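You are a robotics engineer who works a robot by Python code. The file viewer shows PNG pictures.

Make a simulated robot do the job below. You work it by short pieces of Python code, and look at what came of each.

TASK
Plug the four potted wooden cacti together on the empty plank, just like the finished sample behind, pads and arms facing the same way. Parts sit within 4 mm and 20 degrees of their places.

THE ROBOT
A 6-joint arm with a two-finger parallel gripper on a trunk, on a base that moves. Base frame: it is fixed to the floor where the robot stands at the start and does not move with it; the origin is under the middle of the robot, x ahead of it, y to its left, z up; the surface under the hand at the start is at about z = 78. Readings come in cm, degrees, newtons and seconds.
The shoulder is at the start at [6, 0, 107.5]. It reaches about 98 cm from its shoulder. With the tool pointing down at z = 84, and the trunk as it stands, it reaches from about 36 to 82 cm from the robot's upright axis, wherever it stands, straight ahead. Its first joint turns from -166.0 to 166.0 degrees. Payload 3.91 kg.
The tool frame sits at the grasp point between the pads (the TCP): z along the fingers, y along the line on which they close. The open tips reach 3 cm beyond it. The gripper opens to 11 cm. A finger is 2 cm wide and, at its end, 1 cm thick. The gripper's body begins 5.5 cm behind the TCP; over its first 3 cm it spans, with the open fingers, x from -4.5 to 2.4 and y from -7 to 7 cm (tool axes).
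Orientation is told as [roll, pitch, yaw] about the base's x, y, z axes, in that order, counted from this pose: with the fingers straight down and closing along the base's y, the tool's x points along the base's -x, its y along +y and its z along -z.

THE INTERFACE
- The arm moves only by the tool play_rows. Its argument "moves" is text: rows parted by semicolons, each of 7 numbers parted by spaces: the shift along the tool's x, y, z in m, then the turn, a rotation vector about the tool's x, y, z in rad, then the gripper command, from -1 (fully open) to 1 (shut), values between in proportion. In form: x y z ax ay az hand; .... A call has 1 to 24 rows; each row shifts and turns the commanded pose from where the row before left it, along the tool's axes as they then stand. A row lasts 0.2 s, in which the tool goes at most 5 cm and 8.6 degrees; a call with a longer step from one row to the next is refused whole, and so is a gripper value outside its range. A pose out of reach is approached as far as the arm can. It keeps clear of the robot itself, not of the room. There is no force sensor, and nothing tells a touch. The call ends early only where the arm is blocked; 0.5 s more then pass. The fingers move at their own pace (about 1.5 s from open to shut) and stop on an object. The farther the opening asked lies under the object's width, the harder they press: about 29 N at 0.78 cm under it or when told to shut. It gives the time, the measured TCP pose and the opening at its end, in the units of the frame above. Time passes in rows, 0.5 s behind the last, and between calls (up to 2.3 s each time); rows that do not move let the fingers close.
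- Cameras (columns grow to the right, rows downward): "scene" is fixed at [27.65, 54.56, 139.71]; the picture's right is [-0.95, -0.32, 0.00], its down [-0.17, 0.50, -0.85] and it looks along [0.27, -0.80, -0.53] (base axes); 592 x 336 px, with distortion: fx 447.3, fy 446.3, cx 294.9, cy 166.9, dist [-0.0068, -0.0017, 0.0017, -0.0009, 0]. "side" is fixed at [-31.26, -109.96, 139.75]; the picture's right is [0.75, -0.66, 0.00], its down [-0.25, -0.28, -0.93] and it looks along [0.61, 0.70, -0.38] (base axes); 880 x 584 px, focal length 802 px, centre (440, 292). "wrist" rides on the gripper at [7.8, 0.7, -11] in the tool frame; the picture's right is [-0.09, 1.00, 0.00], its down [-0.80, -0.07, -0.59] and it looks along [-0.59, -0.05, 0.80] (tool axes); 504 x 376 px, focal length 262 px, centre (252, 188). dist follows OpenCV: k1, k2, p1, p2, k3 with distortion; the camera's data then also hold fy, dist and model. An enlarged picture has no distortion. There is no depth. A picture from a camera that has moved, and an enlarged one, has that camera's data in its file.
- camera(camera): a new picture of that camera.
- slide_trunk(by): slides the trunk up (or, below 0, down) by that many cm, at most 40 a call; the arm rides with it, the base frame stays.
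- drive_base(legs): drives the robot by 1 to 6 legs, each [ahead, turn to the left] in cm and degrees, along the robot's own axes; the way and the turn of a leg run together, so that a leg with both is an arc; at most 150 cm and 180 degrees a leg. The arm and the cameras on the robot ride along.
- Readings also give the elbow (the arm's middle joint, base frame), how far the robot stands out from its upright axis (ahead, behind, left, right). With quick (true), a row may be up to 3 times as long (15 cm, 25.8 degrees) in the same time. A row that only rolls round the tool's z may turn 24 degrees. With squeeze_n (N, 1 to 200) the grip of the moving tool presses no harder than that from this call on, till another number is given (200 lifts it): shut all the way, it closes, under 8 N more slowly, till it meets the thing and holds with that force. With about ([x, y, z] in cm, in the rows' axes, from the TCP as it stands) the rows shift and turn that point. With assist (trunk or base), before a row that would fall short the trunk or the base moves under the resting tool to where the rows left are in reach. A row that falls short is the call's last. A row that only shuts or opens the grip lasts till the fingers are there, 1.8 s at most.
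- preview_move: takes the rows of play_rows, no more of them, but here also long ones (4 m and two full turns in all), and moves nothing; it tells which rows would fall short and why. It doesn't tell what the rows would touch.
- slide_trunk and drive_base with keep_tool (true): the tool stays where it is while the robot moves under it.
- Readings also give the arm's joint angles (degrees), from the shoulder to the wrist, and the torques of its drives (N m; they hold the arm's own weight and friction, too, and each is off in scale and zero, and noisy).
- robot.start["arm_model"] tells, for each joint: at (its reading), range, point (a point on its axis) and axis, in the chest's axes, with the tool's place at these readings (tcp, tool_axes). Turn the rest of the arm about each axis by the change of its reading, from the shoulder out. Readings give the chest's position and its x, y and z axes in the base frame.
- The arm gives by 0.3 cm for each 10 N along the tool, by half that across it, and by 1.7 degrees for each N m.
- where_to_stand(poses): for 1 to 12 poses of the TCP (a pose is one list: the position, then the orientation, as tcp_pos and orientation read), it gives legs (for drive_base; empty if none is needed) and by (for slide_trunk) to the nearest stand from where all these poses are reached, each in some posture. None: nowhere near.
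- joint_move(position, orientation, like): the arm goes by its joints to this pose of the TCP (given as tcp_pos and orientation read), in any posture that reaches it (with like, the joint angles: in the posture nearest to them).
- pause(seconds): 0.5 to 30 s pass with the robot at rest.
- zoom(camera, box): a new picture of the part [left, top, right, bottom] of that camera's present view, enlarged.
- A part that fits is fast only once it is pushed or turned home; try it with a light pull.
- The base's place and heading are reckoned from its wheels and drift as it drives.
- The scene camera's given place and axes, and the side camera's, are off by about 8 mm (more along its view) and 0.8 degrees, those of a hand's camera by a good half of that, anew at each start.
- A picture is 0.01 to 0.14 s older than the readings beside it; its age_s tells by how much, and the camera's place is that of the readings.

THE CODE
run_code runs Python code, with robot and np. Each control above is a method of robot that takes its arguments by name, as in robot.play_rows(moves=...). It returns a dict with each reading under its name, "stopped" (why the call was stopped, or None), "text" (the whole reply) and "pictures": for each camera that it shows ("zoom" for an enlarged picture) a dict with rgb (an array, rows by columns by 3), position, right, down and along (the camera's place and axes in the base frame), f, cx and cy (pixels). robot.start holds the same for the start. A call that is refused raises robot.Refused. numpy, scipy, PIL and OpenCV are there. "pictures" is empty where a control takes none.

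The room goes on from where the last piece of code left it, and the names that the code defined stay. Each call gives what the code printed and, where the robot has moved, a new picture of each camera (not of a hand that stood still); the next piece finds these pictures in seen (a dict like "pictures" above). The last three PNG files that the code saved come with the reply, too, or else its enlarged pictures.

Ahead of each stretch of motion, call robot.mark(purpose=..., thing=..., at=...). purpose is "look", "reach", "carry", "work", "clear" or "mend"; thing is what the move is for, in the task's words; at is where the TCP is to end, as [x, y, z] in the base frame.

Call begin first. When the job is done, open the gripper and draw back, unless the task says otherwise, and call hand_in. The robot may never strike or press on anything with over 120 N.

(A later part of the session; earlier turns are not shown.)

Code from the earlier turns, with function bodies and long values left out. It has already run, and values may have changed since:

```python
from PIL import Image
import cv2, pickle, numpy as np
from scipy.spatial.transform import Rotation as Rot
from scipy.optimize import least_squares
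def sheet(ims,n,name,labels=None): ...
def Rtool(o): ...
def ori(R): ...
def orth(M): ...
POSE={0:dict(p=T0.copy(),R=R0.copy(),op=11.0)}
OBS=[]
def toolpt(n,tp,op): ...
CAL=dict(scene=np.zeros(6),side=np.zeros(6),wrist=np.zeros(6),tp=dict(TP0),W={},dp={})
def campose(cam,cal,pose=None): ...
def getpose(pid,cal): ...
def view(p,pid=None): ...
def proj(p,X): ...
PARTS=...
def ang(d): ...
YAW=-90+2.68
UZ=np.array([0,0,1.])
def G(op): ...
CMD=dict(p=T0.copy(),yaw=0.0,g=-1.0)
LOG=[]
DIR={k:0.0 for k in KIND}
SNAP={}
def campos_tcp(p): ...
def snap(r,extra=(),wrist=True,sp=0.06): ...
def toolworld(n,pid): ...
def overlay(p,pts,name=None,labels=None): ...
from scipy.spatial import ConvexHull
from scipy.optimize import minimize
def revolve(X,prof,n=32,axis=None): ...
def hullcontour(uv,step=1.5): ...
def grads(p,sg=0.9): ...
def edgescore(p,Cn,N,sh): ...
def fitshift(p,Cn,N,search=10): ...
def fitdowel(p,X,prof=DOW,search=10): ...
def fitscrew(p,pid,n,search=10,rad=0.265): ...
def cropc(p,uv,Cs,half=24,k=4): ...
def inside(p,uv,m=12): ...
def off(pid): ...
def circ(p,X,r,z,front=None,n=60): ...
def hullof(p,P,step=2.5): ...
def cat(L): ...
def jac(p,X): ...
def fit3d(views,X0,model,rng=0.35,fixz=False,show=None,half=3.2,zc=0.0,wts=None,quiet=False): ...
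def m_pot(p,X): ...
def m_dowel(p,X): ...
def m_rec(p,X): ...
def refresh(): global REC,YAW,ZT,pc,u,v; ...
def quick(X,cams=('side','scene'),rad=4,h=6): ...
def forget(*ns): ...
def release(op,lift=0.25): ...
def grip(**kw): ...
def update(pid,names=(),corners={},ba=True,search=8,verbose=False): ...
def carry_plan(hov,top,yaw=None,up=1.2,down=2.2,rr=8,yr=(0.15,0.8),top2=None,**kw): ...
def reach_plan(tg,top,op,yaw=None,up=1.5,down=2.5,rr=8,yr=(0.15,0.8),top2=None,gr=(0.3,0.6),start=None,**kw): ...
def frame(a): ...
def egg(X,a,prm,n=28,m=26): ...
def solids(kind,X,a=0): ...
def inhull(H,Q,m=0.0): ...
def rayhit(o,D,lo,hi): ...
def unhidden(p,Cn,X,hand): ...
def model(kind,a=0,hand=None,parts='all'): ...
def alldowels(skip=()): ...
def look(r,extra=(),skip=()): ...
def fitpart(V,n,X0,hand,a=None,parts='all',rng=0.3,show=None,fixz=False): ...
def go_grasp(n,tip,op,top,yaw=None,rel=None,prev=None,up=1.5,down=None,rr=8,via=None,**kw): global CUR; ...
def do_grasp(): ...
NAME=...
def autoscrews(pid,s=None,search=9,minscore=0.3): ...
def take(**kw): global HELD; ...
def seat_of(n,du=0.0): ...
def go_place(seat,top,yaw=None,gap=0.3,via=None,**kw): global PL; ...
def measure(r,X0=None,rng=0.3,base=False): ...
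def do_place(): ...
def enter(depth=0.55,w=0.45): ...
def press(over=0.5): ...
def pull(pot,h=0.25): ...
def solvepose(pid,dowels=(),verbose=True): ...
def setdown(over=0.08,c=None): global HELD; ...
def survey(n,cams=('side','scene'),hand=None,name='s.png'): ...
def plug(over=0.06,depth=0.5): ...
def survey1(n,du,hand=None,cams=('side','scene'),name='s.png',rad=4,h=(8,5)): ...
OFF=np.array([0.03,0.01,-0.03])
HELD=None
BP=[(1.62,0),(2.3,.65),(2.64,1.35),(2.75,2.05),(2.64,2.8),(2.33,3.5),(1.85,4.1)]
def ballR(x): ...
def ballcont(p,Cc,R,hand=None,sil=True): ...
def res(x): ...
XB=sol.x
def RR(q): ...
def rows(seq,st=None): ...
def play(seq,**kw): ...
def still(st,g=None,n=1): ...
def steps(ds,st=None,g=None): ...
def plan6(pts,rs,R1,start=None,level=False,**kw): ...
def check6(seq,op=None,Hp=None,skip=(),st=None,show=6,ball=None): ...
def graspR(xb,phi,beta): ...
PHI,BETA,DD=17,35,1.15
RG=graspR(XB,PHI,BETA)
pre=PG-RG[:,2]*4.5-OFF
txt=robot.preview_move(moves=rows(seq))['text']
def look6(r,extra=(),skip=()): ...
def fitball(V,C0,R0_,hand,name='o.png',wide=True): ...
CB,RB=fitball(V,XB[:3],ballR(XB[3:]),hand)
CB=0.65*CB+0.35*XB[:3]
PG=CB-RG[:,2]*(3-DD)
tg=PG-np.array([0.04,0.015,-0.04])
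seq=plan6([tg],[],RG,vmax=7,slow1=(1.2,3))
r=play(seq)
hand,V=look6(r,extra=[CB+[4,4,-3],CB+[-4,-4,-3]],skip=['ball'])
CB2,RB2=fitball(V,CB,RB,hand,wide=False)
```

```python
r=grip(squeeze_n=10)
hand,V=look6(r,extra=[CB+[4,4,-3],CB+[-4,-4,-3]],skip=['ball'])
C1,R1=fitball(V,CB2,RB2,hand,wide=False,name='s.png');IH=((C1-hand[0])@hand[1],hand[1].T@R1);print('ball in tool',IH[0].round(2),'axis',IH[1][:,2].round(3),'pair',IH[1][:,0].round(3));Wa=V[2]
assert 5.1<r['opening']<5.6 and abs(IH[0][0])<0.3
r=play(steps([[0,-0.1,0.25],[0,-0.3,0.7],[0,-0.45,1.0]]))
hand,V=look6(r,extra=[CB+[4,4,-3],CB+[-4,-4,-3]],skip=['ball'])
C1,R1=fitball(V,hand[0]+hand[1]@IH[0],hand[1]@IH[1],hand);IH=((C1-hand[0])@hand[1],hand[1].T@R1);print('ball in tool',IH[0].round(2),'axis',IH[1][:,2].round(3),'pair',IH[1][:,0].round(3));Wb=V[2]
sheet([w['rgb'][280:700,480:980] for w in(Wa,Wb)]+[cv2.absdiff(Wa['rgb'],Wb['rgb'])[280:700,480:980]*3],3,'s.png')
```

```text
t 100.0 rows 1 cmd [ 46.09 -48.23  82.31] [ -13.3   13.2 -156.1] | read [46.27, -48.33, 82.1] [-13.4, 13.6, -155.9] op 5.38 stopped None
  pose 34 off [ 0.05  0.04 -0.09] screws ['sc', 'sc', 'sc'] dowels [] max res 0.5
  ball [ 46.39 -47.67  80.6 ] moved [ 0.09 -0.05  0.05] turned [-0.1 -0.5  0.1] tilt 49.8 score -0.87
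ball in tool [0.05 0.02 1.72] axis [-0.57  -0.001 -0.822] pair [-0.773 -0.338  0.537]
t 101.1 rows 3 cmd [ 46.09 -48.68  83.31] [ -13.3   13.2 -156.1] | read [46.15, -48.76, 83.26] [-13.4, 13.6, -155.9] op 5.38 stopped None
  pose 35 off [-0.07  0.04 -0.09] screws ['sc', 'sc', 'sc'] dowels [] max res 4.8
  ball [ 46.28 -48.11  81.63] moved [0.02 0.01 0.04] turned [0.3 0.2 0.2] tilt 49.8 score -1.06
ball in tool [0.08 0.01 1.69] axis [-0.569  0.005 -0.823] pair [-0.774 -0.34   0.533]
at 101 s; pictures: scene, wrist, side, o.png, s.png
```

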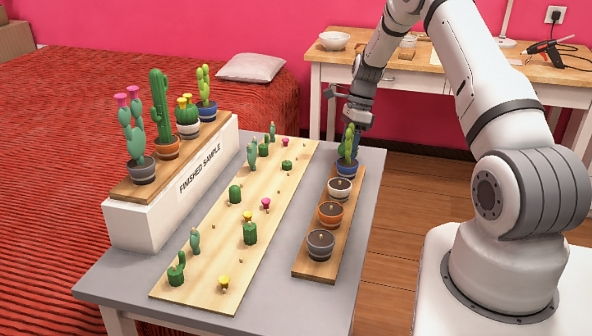

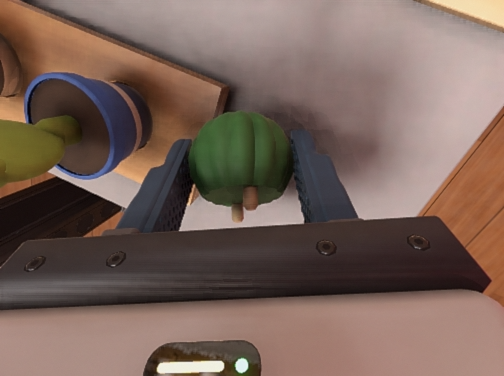

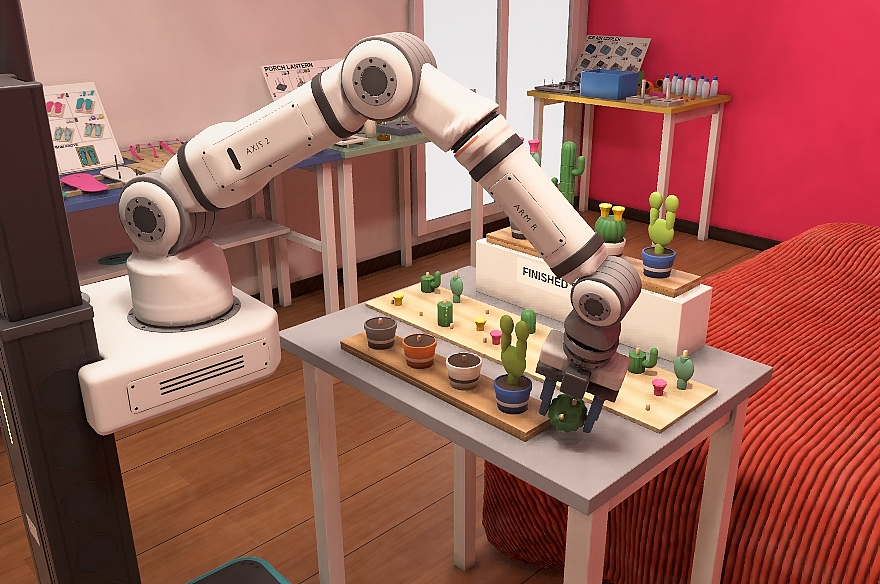

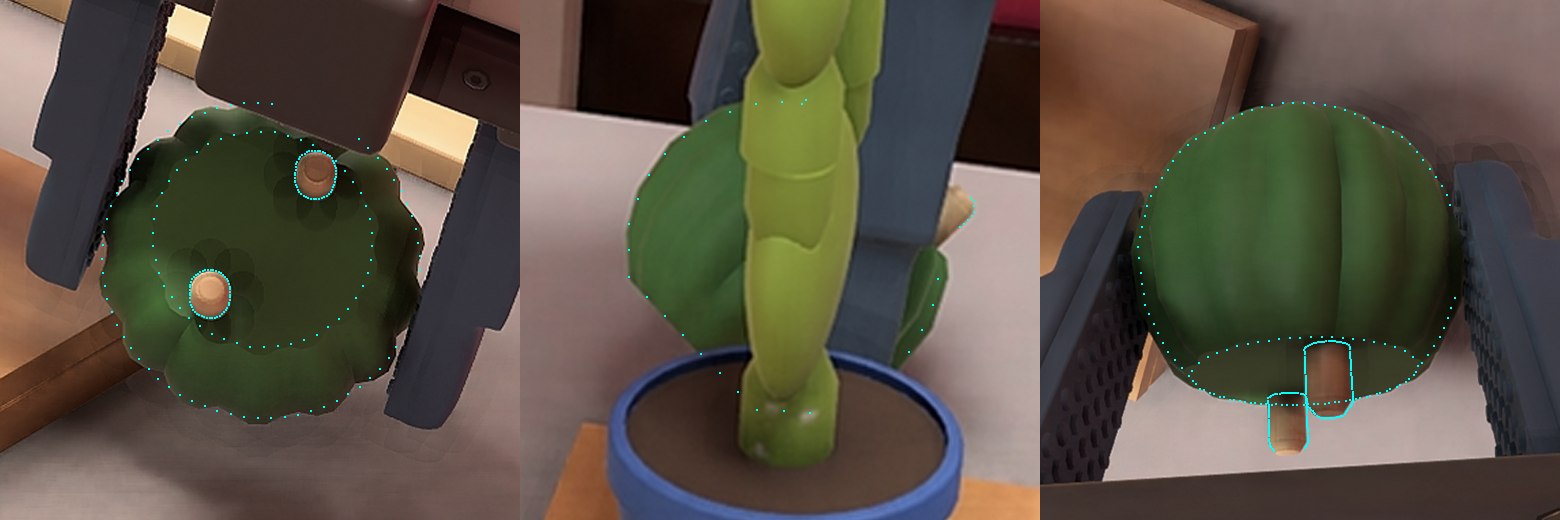

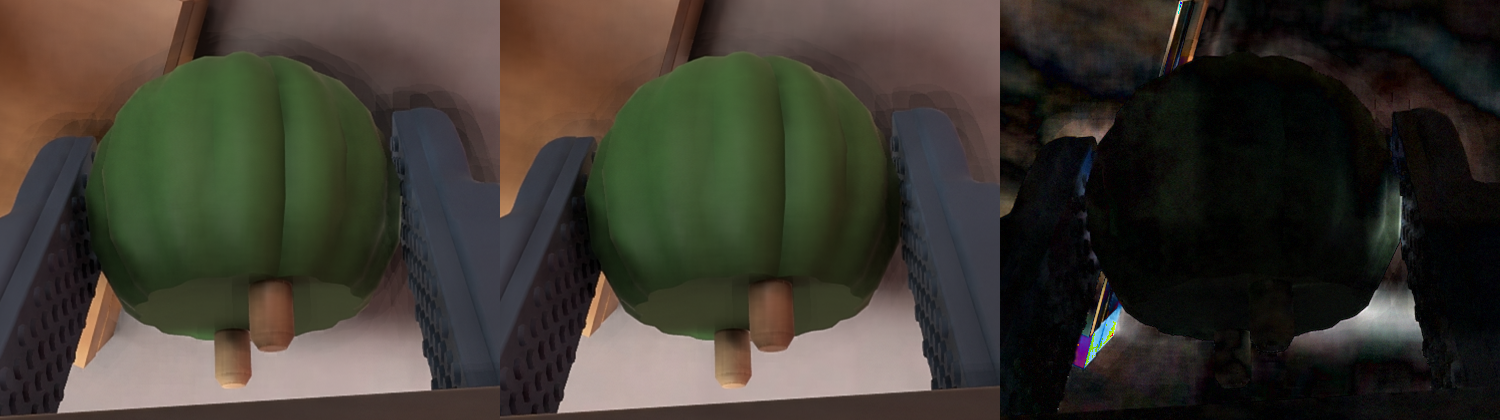

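```python
RF=frame(0)@IH[1].T;print('final tool',ori(RF).round(1),'tilt',np.degrees(np.arccos(-RF[2,2])).round(1))
SEATB=seat_of('white');CH=SEATB+UZ*(2.05+1.35)
ballT=IH[0]+revolve(np.array([0,0,-2.05]),BP+[(0.1,0)],n=16)@IH[1].T
Cc0=CMD['p']+RR(CMD)@IH[0]
seq=plan6([Cc0+[0.3,-2.2,5.5],[57,-49.5,88.5],[57.5,-33,90],[CH[0],CH[1],91.5]-OFF,CH-OFF],[(3.5,4),(6,7),(7,6),(5,3.3)],RF,start=dict(CMD,p=Cc0),vmax=16,acc=26,yr=(0.25,0.8),slow0=(1,6),slow1=(2,4))
for q in seq:q['p']=q['p']-q['R']@IH[0]
assert all(q['g']==1 for q in seq)
check6(seq,op=5.4,Hp=ballT,skip=['ball'],show=8)
end=steps([-1.35*UZ],seq[-1]);check6(end,op=5.4,skip=['ball'],st=seq[-1]);check6(end,op=6.6,skip=['ball'],st=seq[-1])
print(robot.preview_move(moves=rows(seq[:24]))['text'])
```

```text
final tool [  0.3 -34.7 -67.7] tilt 34.7
25 rows; clear: [('part-white', 0.4, 24), ('part-plank', 1.23, 0), ('part-table', 1.32, 0), ('hand-lime2', 1.46, 0), ('hand-plank', 1.59, 0), ('hand-white', 1.63, 24), ('hand-table', 1.65, 0), ('hand-blue', 2.22, 0)]
1 rows; clear: [('hand-white', 0.28, 0), ('hand-plank', 4.3, 0), ('hand-blue', 5.22, 0), ('hand-grey', 5.37, 0), ('hand-orange', 5.54, 0), ('hand-limeBig', 5.6, 0)]
1 rows; clear: [('hand-white', 0.56, 0), ('hand-plank', 4.29, 0), ('hand-blue', 5.22, 0), ('hand-grey', 5.37, 0), ('hand-orange', 5.54, 0), ('hand-limeBig', 5.61, 0)]
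every row is in reach
at 101 s; pictures: scene, wrist, side
```

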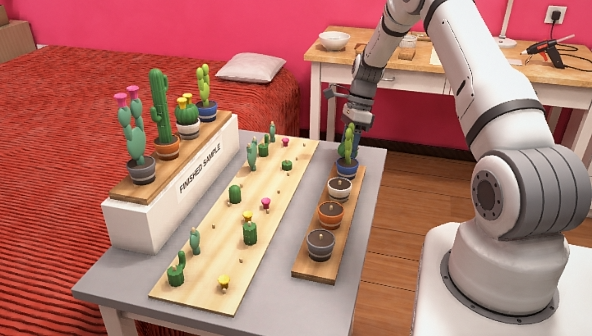

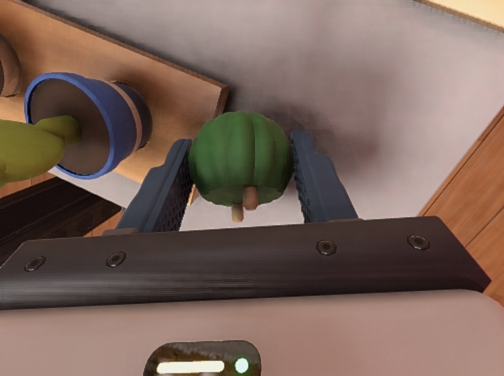

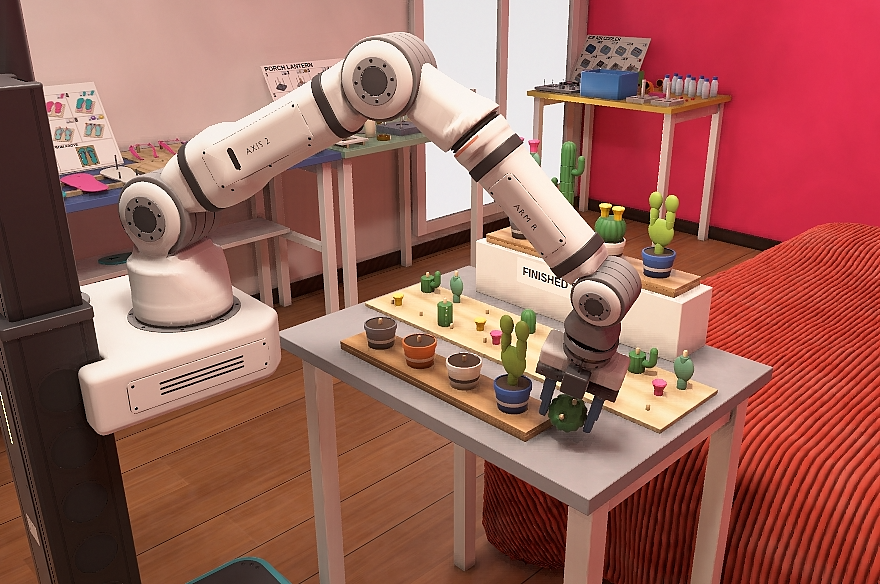

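```python
seq=plan6([Cc0+[0.3,-2.2,5.5],[57,-49.5,88.5],[57.5,-33,90],[CH[0],CH[1],91.5]-OFF,CH-OFF],[(3.5,4),(6,7),(7,6),(5,3.3)],RF,start=dict(CMD,p=Cc0),vmax=17,acc=29,yr=(0.25,0.8),slow0=(1,6),slow1=(2,4))
for q in seq:q['p']=q['p']-q['R']@IH[0]
print(len(seq));assert len(seq)<=24 and all(q['g']==1 for q in seq)
txt=robot.preview_move(moves=rows(seq[1:-1:2]+steps([0*UZ,-1.6*UZ],seq[-1])))['text'];print(txt);assert 'every row' in txt
robot.mark(purpose='carry',thing='ball cactus',at=(seq[-1]['p']-1.35*UZ).round(2).tolist())
r=play(seq);print(r['joint angles'])
hand,V=look6(r,extra=[SEATB+[4,4,-3],SEATB+[-4,-4,-3]],skip=['ball'])
C1,R1=fitball(V,hand[0]+hand[1]@IH[0],hand[1]@IH[1],hand)
print('base - seat',(C1-2.05*R1[:,2]-SEATB).round(2),'axis',R1[:,2].round(3),'pair dir',ang(R1[:,0]).round(1),'in tool',((C1-hand[0])@hand[1]).round(2))
```

```text
25
Traceback (most recent call last):
  File "code62", line 4, in <module>
    print(len(seq));assert len(seq)<=24 and all(q['g']==1 for q in seq)
                           ^^^^^^^^^^^^^^^^^^^^^^^^^^^^^^^^^^^^^^^^^^^^
AssertionError
at 101 s; pictures: none, as the robot has not moved
```

```python
seq=plan6([Cc0+[0.3,-2.2,5.5],[57,-49.5,88.5],[57.5,-33,90],[CH[0],CH[1],91.5]-OFF,CH-OFF],[(3.5,4),(6,7),(7,6),(5,3.3)],RF,start=dict(CMD,p=Cc0),vmax=17,acc=30,yr=(0.2,0.85),slow0=(1,6),slow1=(2,4.3))
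for q in seq:q['p']=q['p']-q['R']@IH[0]
print(len(seq));check6(seq,op=5.4,Hp=ballT,skip=['ball'],show=8);assert len(seq)<=24 and all(q['g']==1 for q in seq)
txt=robot.preview_move(moves=rows(seq[1:-1:2]+steps([0*UZ,-1.6*UZ],seq[-1])))['text'];print(txt);assert 'every row' in txt
robot.mark(purpose='carry',thing='ball cactus',at=(seq[-1]['p']-1.35*UZ).round(2).tolist())
r=play(seq);print(r['joint angles'])
hand,V=look6(r,extra=[SEATB+[4,4,-3],SEATB+[-4,-4,-3]],skip=['ball'])
C1,R1=fitball(V,hand[0]+hand[1]@IH[0],hand[1]@IH[1],hand)
print('base - seat',(C1-2.05*R1[:,2]-SEATB).round(2),'axis',R1[:,2].round(3),'pair dir',ang(R1[:,0]).round(1),'in tool',((C1-hand[0])@hand[1]).round(2))
```

```text
23
23 rows; clear: [('part-white', 0.4, 22), ('part-plank', 1.26, 0), ('part-table', 1.35, 0), ('hand-lime2', 1.46, 0), ('hand-plank', 1.62, 0), ('hand-white', 1.63, 22), ('hand-table', 1.67, 0), ('hand-blue', 2.23, 0)]
every row is in reach
t 106.0 rows 23 cmd [ 43.59 -28.53  88.24] [  0.3 -34.7 -67.7] | read [43.83, -28.65, 88.26] [0.2, -34.3, -67.5] op 5.38 stopped None
[34.7, 27.9, 0.0, 143.3, -138.6, 27.4, 170.0]
  pose 36 off [ 0.11  0.07 -0.11] screws ['sc', 'sc', 'sc'] dowels [0.56, 0.67, 0.49, 0.46, 0.6] max res 5.6
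  ball [ 44.12 -29.3   86.71] moved [ 0.06 -0.02  0.02] turned [-0.1 -1.6 -0. ] tilt 1.5 score -1.09
base - seat [0.2  0.04 1.28] axis [-0.027 -0.002  1.   ] pair dir -0.1 in tool [0.03 0.06 1.7 ]
at 106 s; pictures: scene, wrist, side, o.png
```

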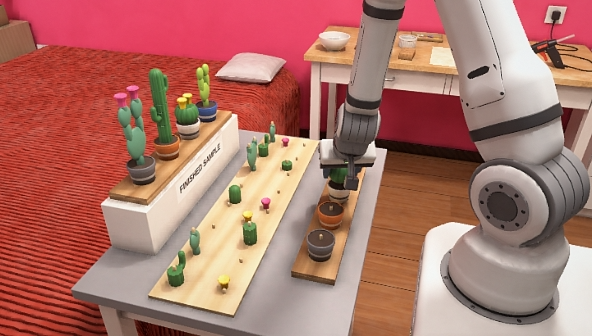

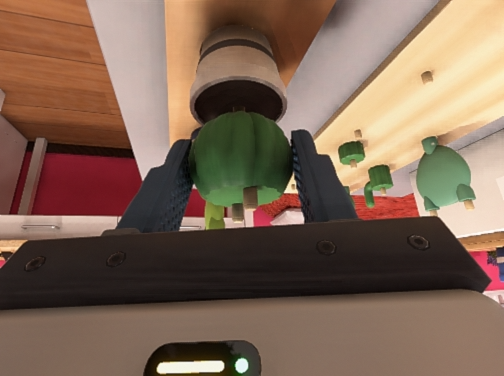

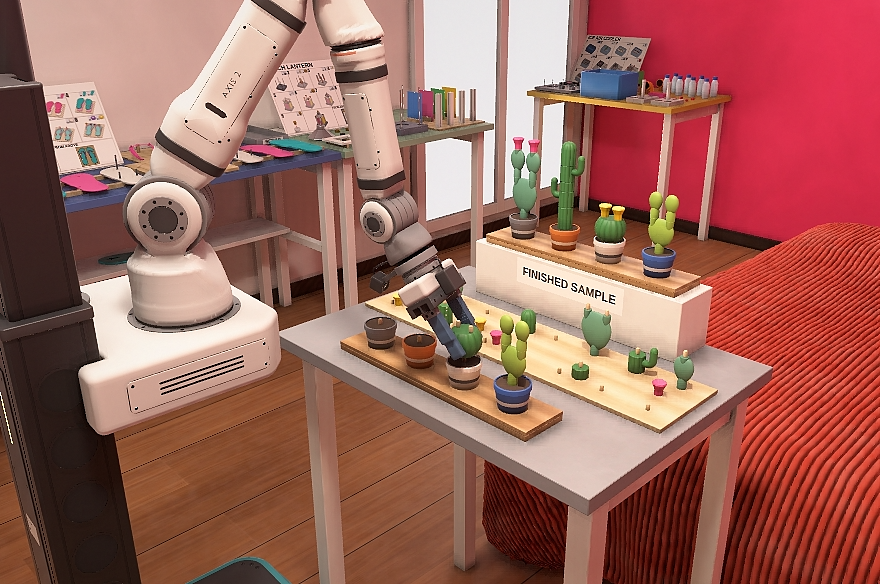

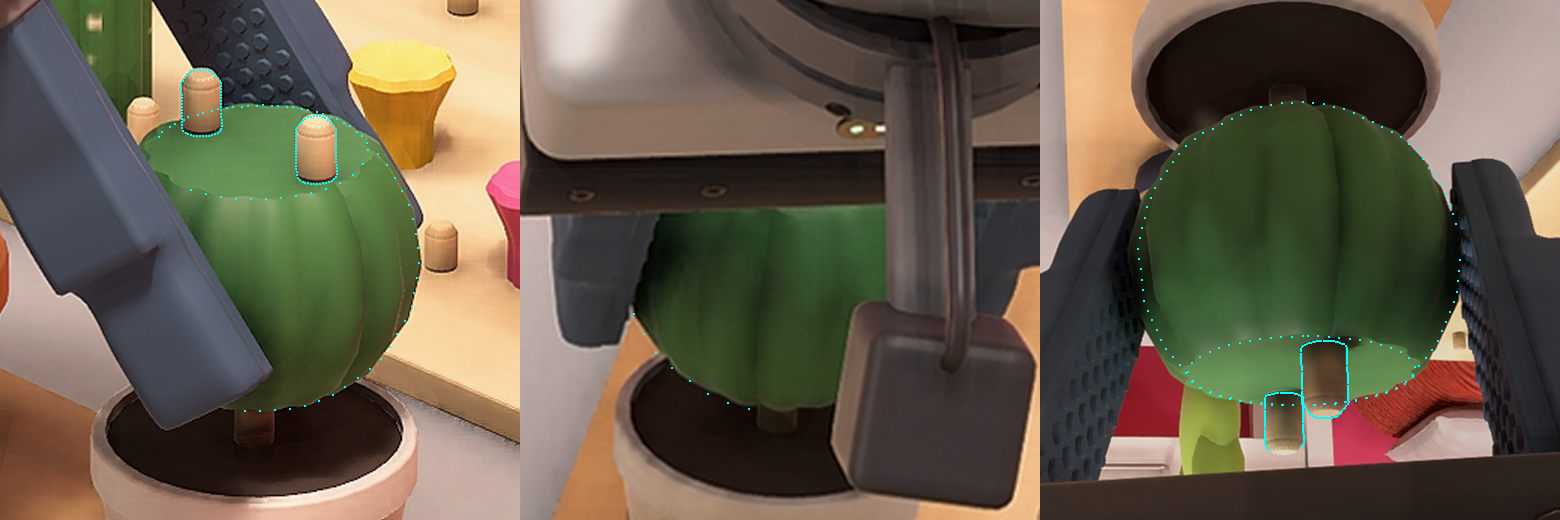

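```python
Cq=hand[0]+hand[1]@IH[0];Rq=hand[1]@IH[1];print('by earlier in-hand pose: base - seat',(Cq-2.05*Rq[:,2]-SEATB).round(2),Rq[:,2].round(3))
ims=[]
for p in V:
    k=np.linalg.norm(jac(p,Cq),axis=1).max();L=[c for c,_ in ballcont(p,Cq,Rq)]+[m_dowel(p,SEATB+0.5*UZ)[0]]
    ims.append(cropc(dict(p,rgb=np.clip((p['rgb']/255.)**0.6*255,0,255).astype(np.uint8)),proj(p,Cq-0.5*UZ),L,4.2*k,300/(4.2*k)))
sheet(ims,3,'o.png')
A=Wb['rgb'][280:700,480:980];B_=V[2]['rgb'][280:700,480:980]
ed=lambda I:cv2.Canny(cv2.GaussianBlur(np.clip((I/255.)**0.6*255,0,255).astype(np.uint8),(0,0),1),15,40)
Image.fromarray(cv2.resize(np.dstack([ed(A),ed(B_),ed(B_)]),None,fx=2,fy=2)).save('s.png')
```

```text
by earlier in-hand pose: base - seat [0.08 0.07 1.27] [ 0.001 -0.003  1.   ]
at 106 s; pictures: o.png, s.png
```

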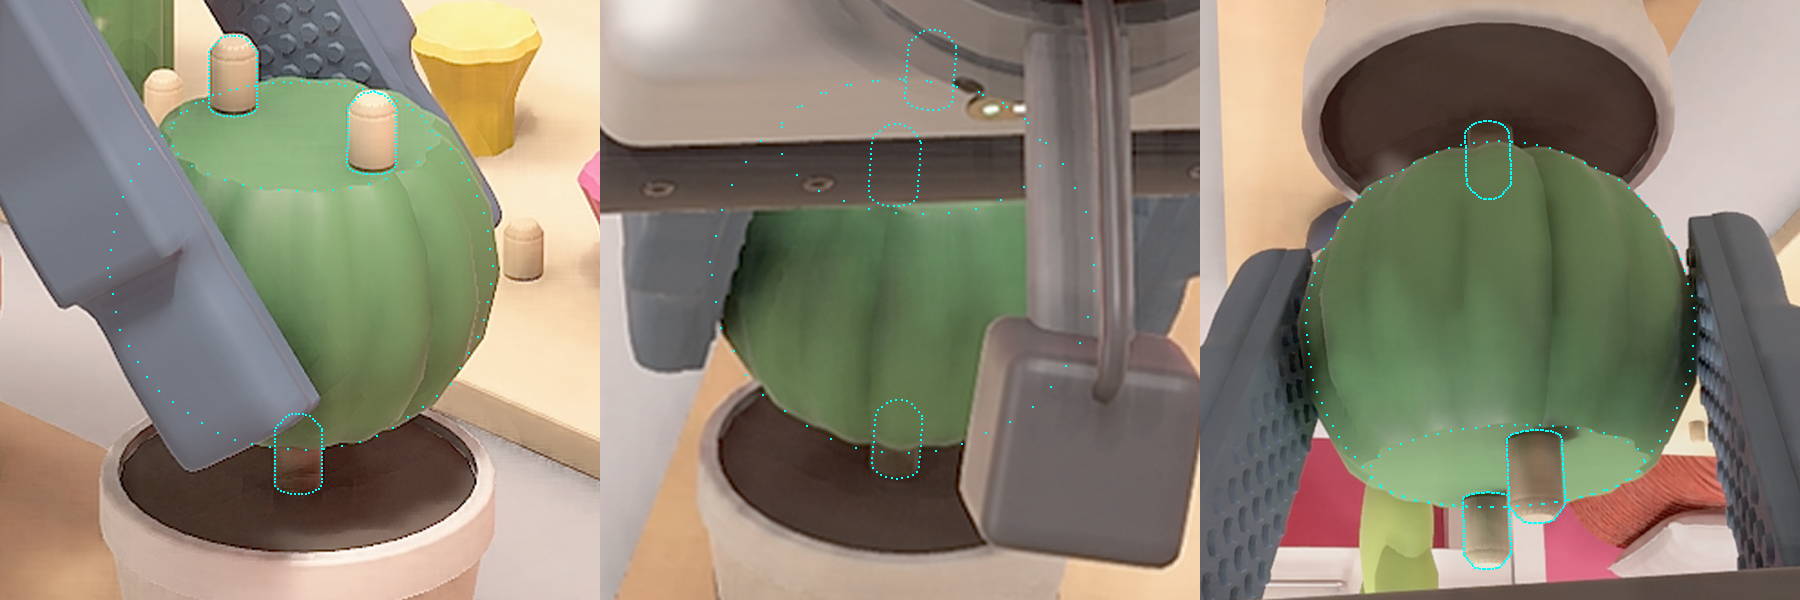

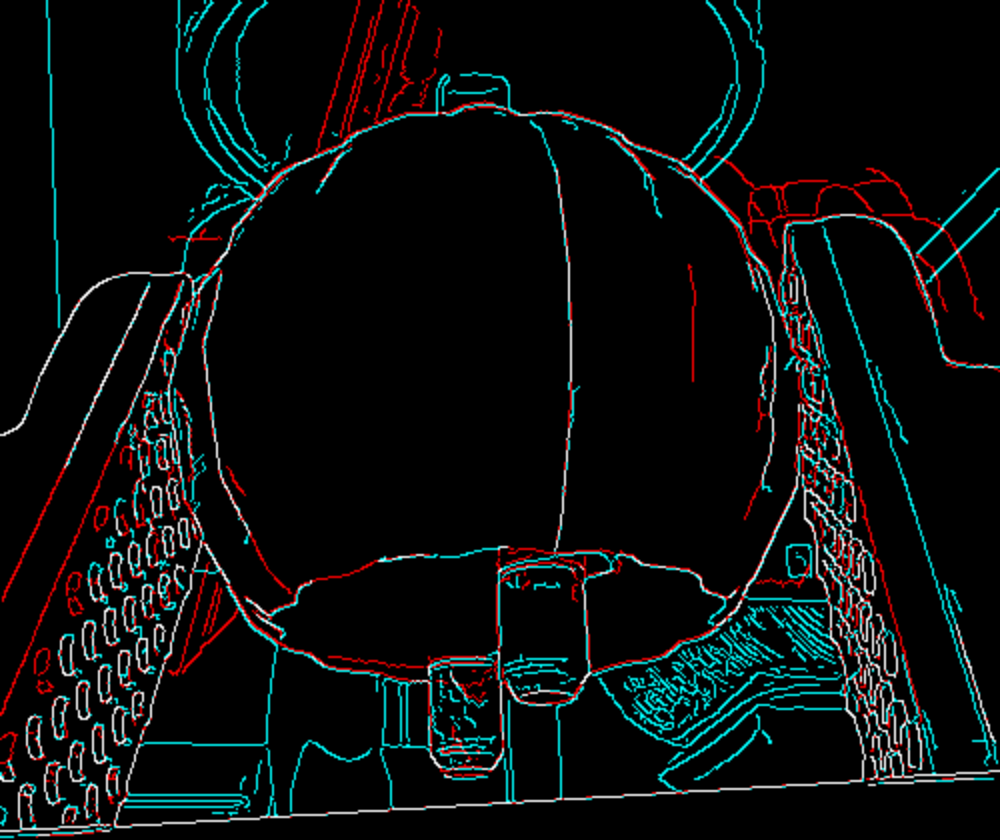

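```python
robot.mark(purpose='work',thing='ball cactus',at=(CMD['p']-1.3*UZ).round(2).tolist())
c=np.array([-0.06,-0.04,0])
r=play(steps([c-0.05*UZ,c-0.4*UZ,c-0.8*UZ]));print(r['joint angles'],r['joint torques'])
hand,V=look6(r,extra=[SEATB+[4,4,-3],SEATB+[-4,-4,-3]],skip=['ball'])
C1,R1=fitball(V,hand[0]+hand[1]@IH[0],hand[1]@IH[1],hand,wide=False)
e=C1-2.05*R1[:,2]-SEATB;print('base - seat',e.round(2),'axis',R1[:,2].round(3),'in tool',((C1-hand[0])@hand[1]).round(2))
assert e[2]<0.65
r=play(steps([-UZ*e[2]*0.7,-UZ*(e[2]+0.08)]));print(r['joint angles'],r['joint torques'])
hand,V=look6(r,extra=[SEATB+[4,4,-3],SEATB+[-4,-4,-3]],skip=['ball'])
C1,R1=fitball(V,hand[0]+hand[1]@IH[0],hand[1]@IH[1],hand,wide=False)
e=C1-2.05*R1[:,2]-SEATB;print('base - seat',e.round(2),'axis',R1[:,2].round(3),'dir',ang(R1[:,0]).round(1))
```

```text
t 106.9 rows 3 cmd [ 43.53 -28.57  87.44] [  0.3 -34.7 -67.7] | read [43.74, -28.67, 87.32] [0.2, -34.3, -67.7] op 5.38 stopped None
[34.9, 29.3, 0.0, 143.3, -140.6, 28.3, 172.0] [0.97, -14.46, 0.03, -2.18, -0.17, 0.75, 0.03]
  pose 37 off [ 0.1   0.06 -0.06] screws ['sc', 'sc', 'sc'] dowels [0.58, 0.68, 0.54, 0.46, 0.61] max res 5.7
  ball [ 43.96 -29.33  85.96] moved [-0.02 -0.    0.02] turned [-0.   0.2  0.1] tilt 0.4 score -1.04
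base - seat [-0.03  0.02  0.53] axis [ 0.006 -0.003  1.   ] in tool [ 0.07 -0.01  1.67]
t 107.7 rows 2 cmd [ 43.53 -28.57  86.83] [  0.3 -34.7 -67.7] | read [43.64, -28.6, 86.89] [0.2, -34.4, -67.5] op 5.38 stopped None
[34.9, 30.3, 0.0, 143.2, -141.5, 29.1, 173.1] [0.63, -13.87, -0.3, -2.35, -0.18, 0.59, 0.03]
  pose 38 off [ 0.41  0.05 -0.22] screws ['sc', 'sc', 'sc'] dowels [0.59, 0.7, 0.56, 0.49, 0.61] max res 4.6
  ball [ 44.27 -29.14  85.27] moved [-0.02  0.22  0.08] turned [-0.1 -1.4  0.3] tilt 1.4 score -1.0
base - seat [ 0.34  0.17 -0.16] axis [-0.022  0.012  1.   ] dir -0.2
at 108 s; pictures: scene, wrist, side, o.png
```

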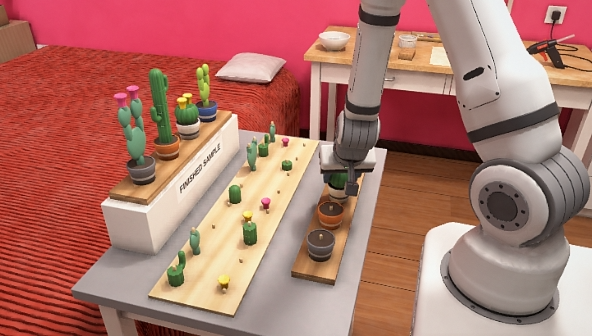

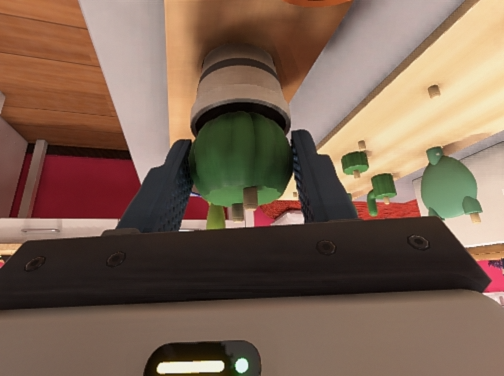

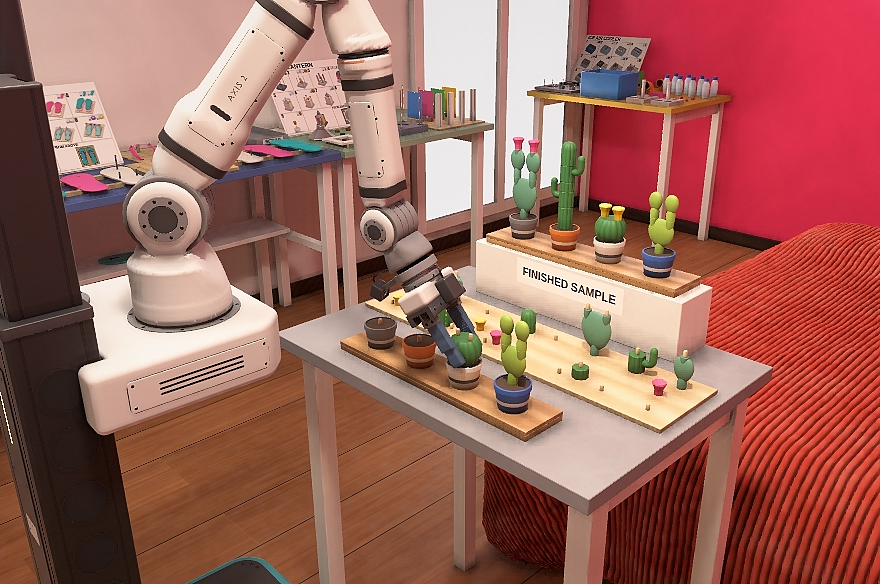

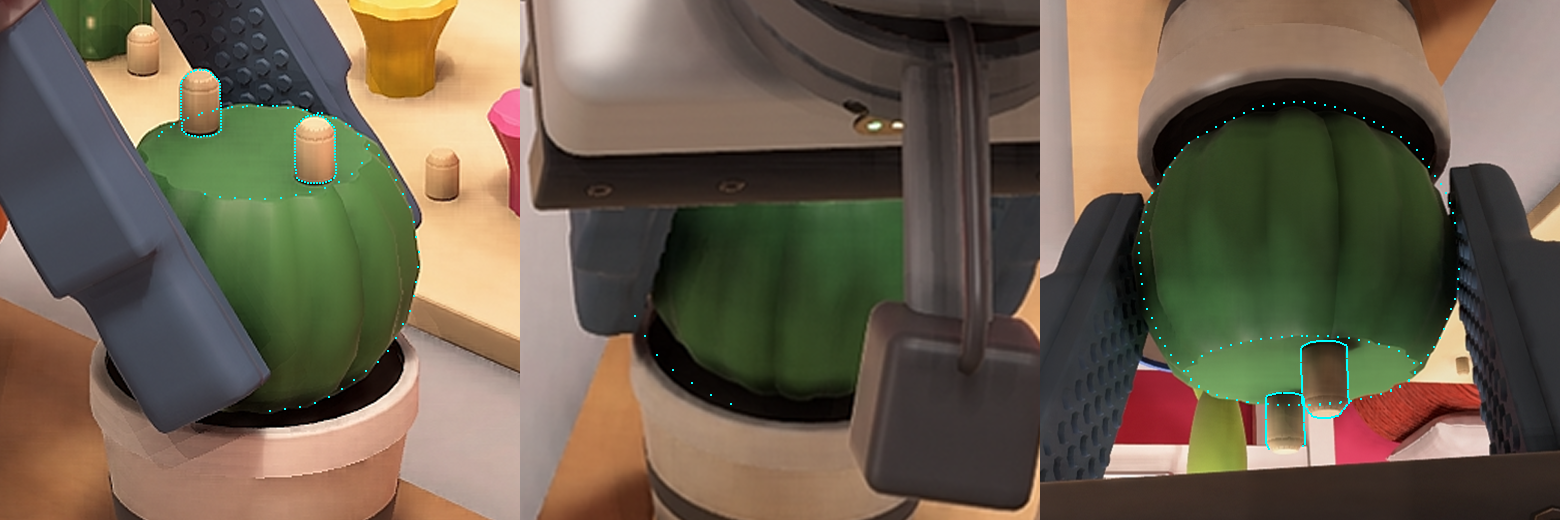

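```python
AM=robot.start['arm_model'];JI=[0,1,3,4,5,6]
def fk(q):
    p=np.array(AM['tcp']);R=np.array(AM['tool_axes']).T
    for i in JI[::-1]:
        Q=Rot.from_rotvec(np.array(AM['axis'][i])/np.linalg.norm(AM['axis'][i])*np.radians(q[i]-AM['at'][i])).as_matrix();o=np.array(AM['point'][i]);p=o+Q@(p-o);R=Q@R
    return p+CHEST,R
CHEST=np.array([7.34,-0.03,107.5])
def iktrack(seq,st=None):
    q=np.array(LOG[-1][1]['joint angles'],float);out=[];pr=st or CMD
    for s_ in seq:
        w=Rot.from_matrix(RR(s_)@RR(pr).T).as_rotvec()
        for f in(0.33,0.67,1):
            P=pr['p']+(s_['p']-pr['p'])*f;R=Rot.from_rotvec(w*f).as_matrix()@RR(pr)
            def res(x):
                z=q.copy();z[JI]=x;p,Rr=fk(z);return np.r_[p-P,Rot.from_matrix(Rr@R.T).as_rotvec()*30]
            q[JI]=least_squares(res,q[JI]).x
        out.append(q[JI].copy());pr=s_
    return np.array(out)
PARTS['ball']=SEATB.copy();DIR['ball']=0.0
n='yel2';tip=0.75;tg=PARTS[n]+UZ*(tip+3)-OFF
rel=still(CMD,g=G(6.8));st=rel[-1];Rn=Rtool([0,0,YAW])
a=st['p']-RR(st)[:,2]*3.0+UZ*3.5
seq=plan6([a,[tg[0],tg[1],92],tg],[(2.5,7),(7,6.8)],Rn,start=st,level=True,yr=(0.1,0.72),g=G(3.8),gr=(0.3,0.5),slow1=(2,5.5))
check6(seq,st=st);print(iktrack(seq).round(0));print(robot.preview_move(moves=rows(rel+seq))['text'])
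```

```text
14 rows; clear: [('hand-ball', 0.53, 0), ('hand-white', 0.7, 0), ('hand-yel2', 0.75, 13), ('hand-table', 1.6, 13), ('hand-tall', 3.69, 12), ('hand-pink1', 3.75, 12)]
[[  35.   29.  144. -141.   29.  173.]
 [  34.   25.  145. -136.   27.  168.]
 [  33.   21.  145. -129.   24.  161.]
 [  29.   20.  142. -109.   20.  146.]
 [  26.   20.  136.  -72.   17.  116.]
 [  25.   22.  131.  -40.   20.   90.]
 [  24.   24.  125.  -19.   25.   75.]
 [  23.   27.  119.   -6.   32.   67.]
 [  20.   31.  114.   -0.   35.   67.]
 [  18.   35.  111.    0.   33.   69.]
 [  18.   39.  111.    0.   30.   69.]
 [  18.   41.  111.    0.   29.   69.]
 [  18.   42.  110.    0.   28.   69.]
 [  18.   43.  110.    0.   27.   69.]]
every row is in reach
at 108 s; pictures: scene, wrist, side
```

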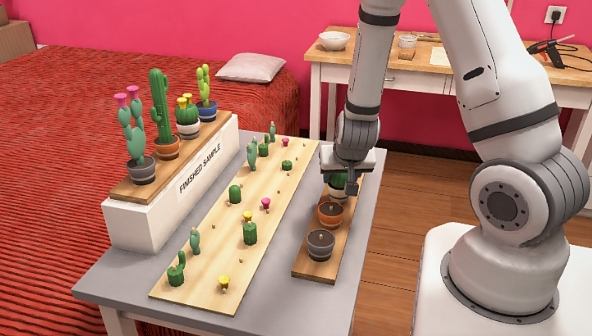

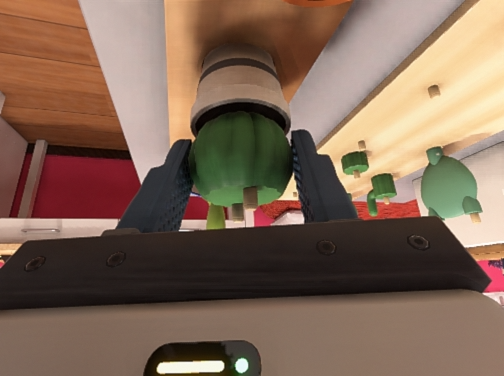

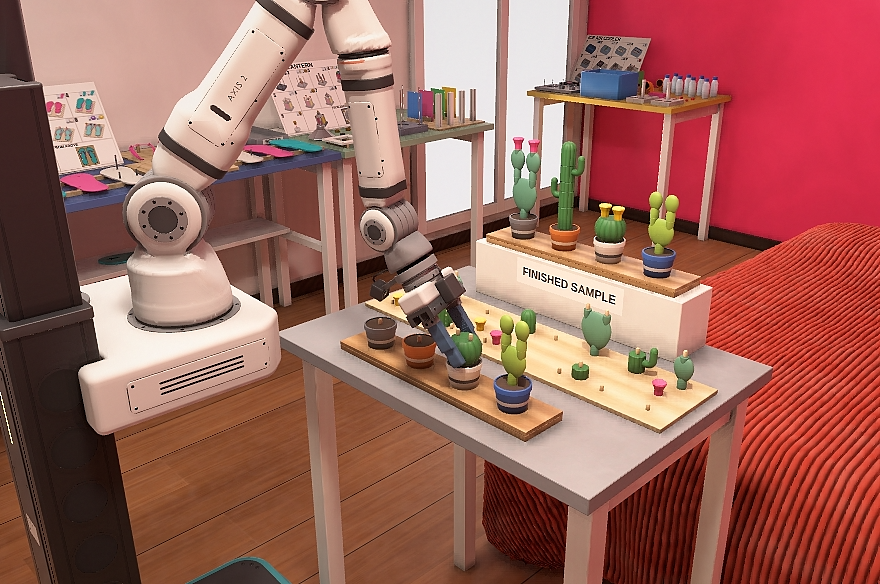

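```python
seq=plan6([a,[tg[0],tg[1],92],tg],[(2.5,7),(7,6.8)],Rn,start=st,level=True,yr=(0.1,0.78),g=G(3.8),gr=(0.35,0.5),slow1=(2,5.5),slow0=(16,12))
check6(seq,st=st);J=iktrack(seq);print(np.abs(np.diff(J,axis=0)).max(0).round(0),J[-1].round(0))
CUR=dict(n=n,tip=tip,tg=tg,pre=rel,seq=seq,prev='ball')
do_grasp()
survey('ball')
```

```text
15 rows; clear: [('hand-ball', 0.53, 0), ('hand-white', 0.7, 0), ('hand-yel2', 0.75, 14), ('hand-table', 1.6, 14), ('hand-tall', 3.69, 13), ('hand-pink1', 3.75, 13)]
[ 3.  4.  6. 25.  6. 20.] [ 18.  43. 110.   0.  27.  69.]
t 108.5 rows 1 cmd [ 43.53 -28.57  86.83] [  0.3 -34.7 -67.7] | read [43.66, -28.61, 86.86] [-0.2, -34.4, -67.4] op 6.82 stopped None
t 111.9 rows 15 cmd [ 60.99 -15.43  82.54] [  0.    0.  -87.4] | read [60.88, -15.54, 82.48] [0.2, 0.3, -87.3] op 3.84 stopped None
  pose 39 off [-0.04  0.02 -0.05] [0.15 0.19 0.04] screws 2 ['sc', 'sc'] dowels [0.47, 0.6] max res 0.6
  fit [ 61.009 -15.427  78.76 ] | mm side s0.66 d[0.  0.1] scene s0.53 d[-0.1  0.1] wrist s0.53 d[-0.1 -0.1]
part moved [-0.01 -0.01  0.  ] part - hand: along tool x,y [-0.03  0.06] z -3.73
  fit [ 43.871 -28.049  87.979] | mm side s0.60 d[-0.  0.] scene s0.61 d[ 0.1 -0.1]
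  fit [ 43.995 -30.747  87.967] | mm side s0.69 d[ 0. -0.] scene s0.69 d[0.1 0. ]
survey ball moved [-0.05 -0.06 -0.01] dir -0.0 dz -0.01 dist 2.7
at 112 s; pictures: scene, wrist, side, o.png, s.png
```

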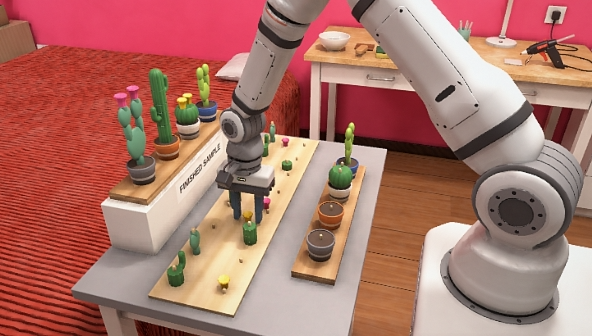

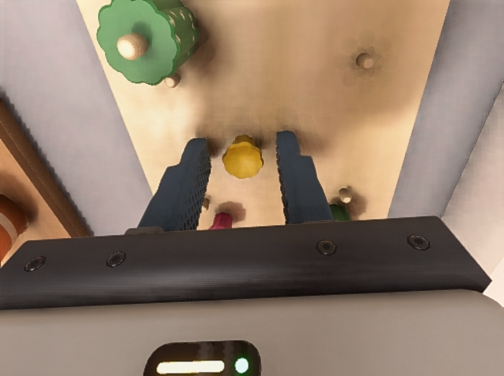

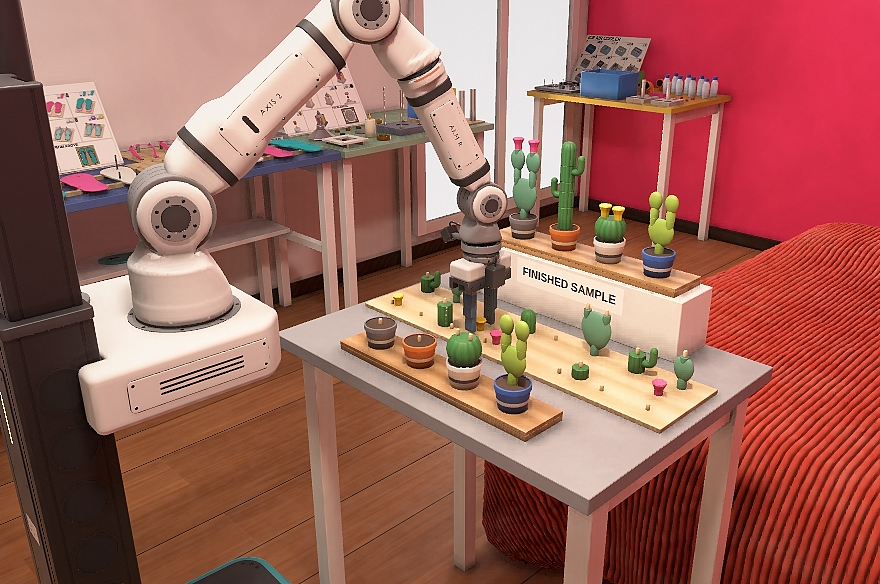

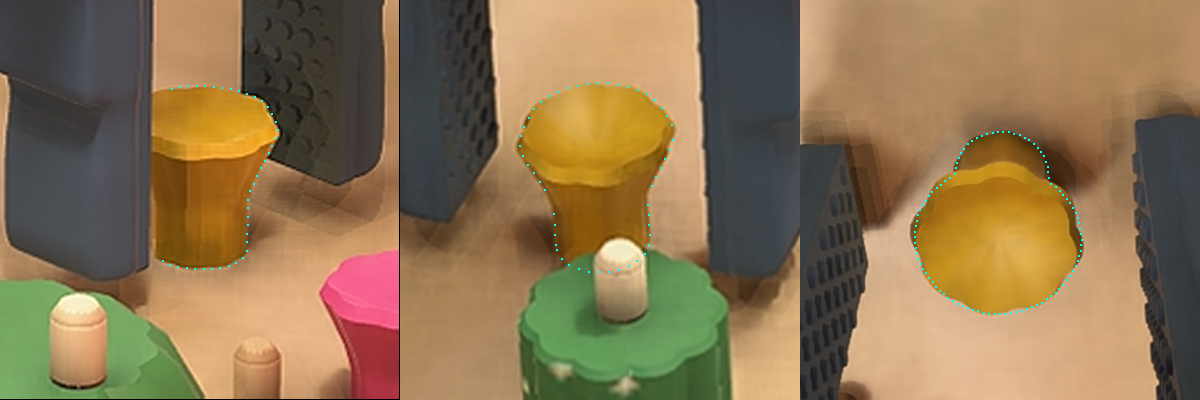

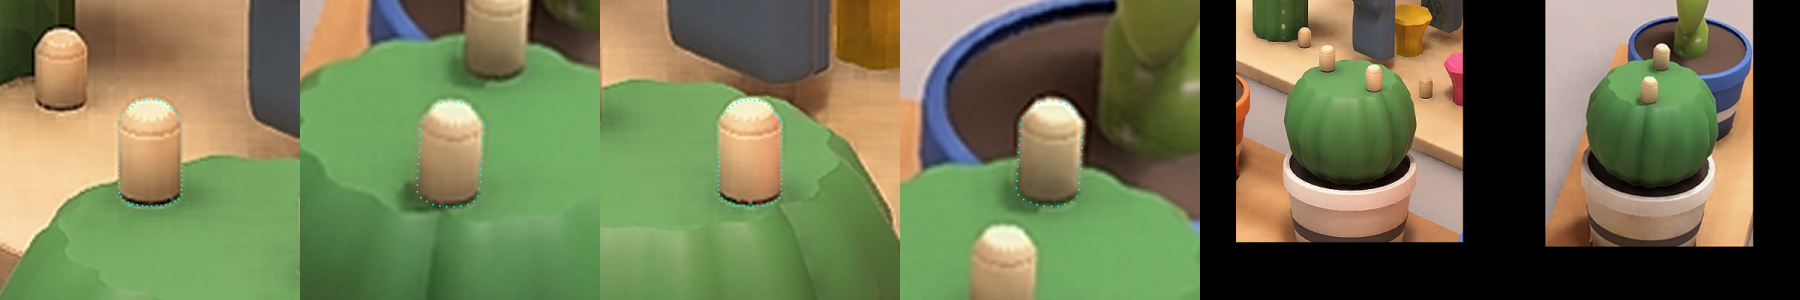

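```python
def inhand(r):
    n=HELD['n'];hand,V=look(r,skip=[n]);sh=[];X=fitpart(V,n,hand[0]+HELD['off'],hand,a=HELD['dir'],show=sh)
    print('in hand',(X-hand[0]).round(2),'expected',HELD['off'].round(2));sheet(sh,3,'o.png');HELD['off']=X-hand[0];return V
r=take(squeeze_n=10);Va=inhand(r)
robot.mark(purpose='carry',thing=NAME['yel2'],at=(seat_of('ball',1.35)-HELD['off']).round(2).tolist())
r=play(steps([0.3*UZ,1.2*UZ]));Vb=inhand(r)
A=Va[2]['rgb'][380:600,600:860];B_=Vb[2]['rgb'][380:600,600:860]
sheet([cv2.resize(i,None,fx=2,fy=2) for i in(A,B_,np.dstack([ed(A),ed(B_),ed(B_)]))],3,'s.png')
```

```text
t 113.7 rows 1 cmd [ 60.99 -15.43  82.54] [  0.    0.  -87.4] | read [60.88, -15.58, 82.44] [0.1, 0.3, -87.3] op 2.16 stopped None
  pose 40 off [-0.02  0.02 -0.06] [0.11 0.18 0.02] screws 2 ['sc', 'sc'] dowels [0.46, 0.59] max res 0.6
  fit [ 60.973 -15.436  78.752] | mm side s0.67 d[ 0.1 -0. ] scene s0.47 d[-0.1  0.1] wrist s0.47 d[-0.1  0. ]
in hand [ 0.   -0.03 -3.73] expected [ 0.   -0.02 -3.73]
t 114.5 rows 2 cmd [ 60.99 -15.43  83.74] [  0.    0.  -87.4] | read [60.96, -15.5, 83.72] [0.1, 0.3, -87.3] op 2.16 stopped None
  pose 41 off [-0.09  0.09 -0.08] [0.12 0.18 0.01] screws 2 ['sc', 'sc'] dowels [0.43, 0.62] max res 0.5
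  fit [ 60.907 -15.372  79.915] | mm side s0.72 d[-0.1 -0. ] scene s0.69 d[-0.   0.1] wrist s0.51 d[-0.1  0. ]
in hand [ 0.01 -0.04 -3.74] expected [ 0.   -0.03 -3.73]
at 115 s; pictures: scene, wrist, side, o.png, s.png
```

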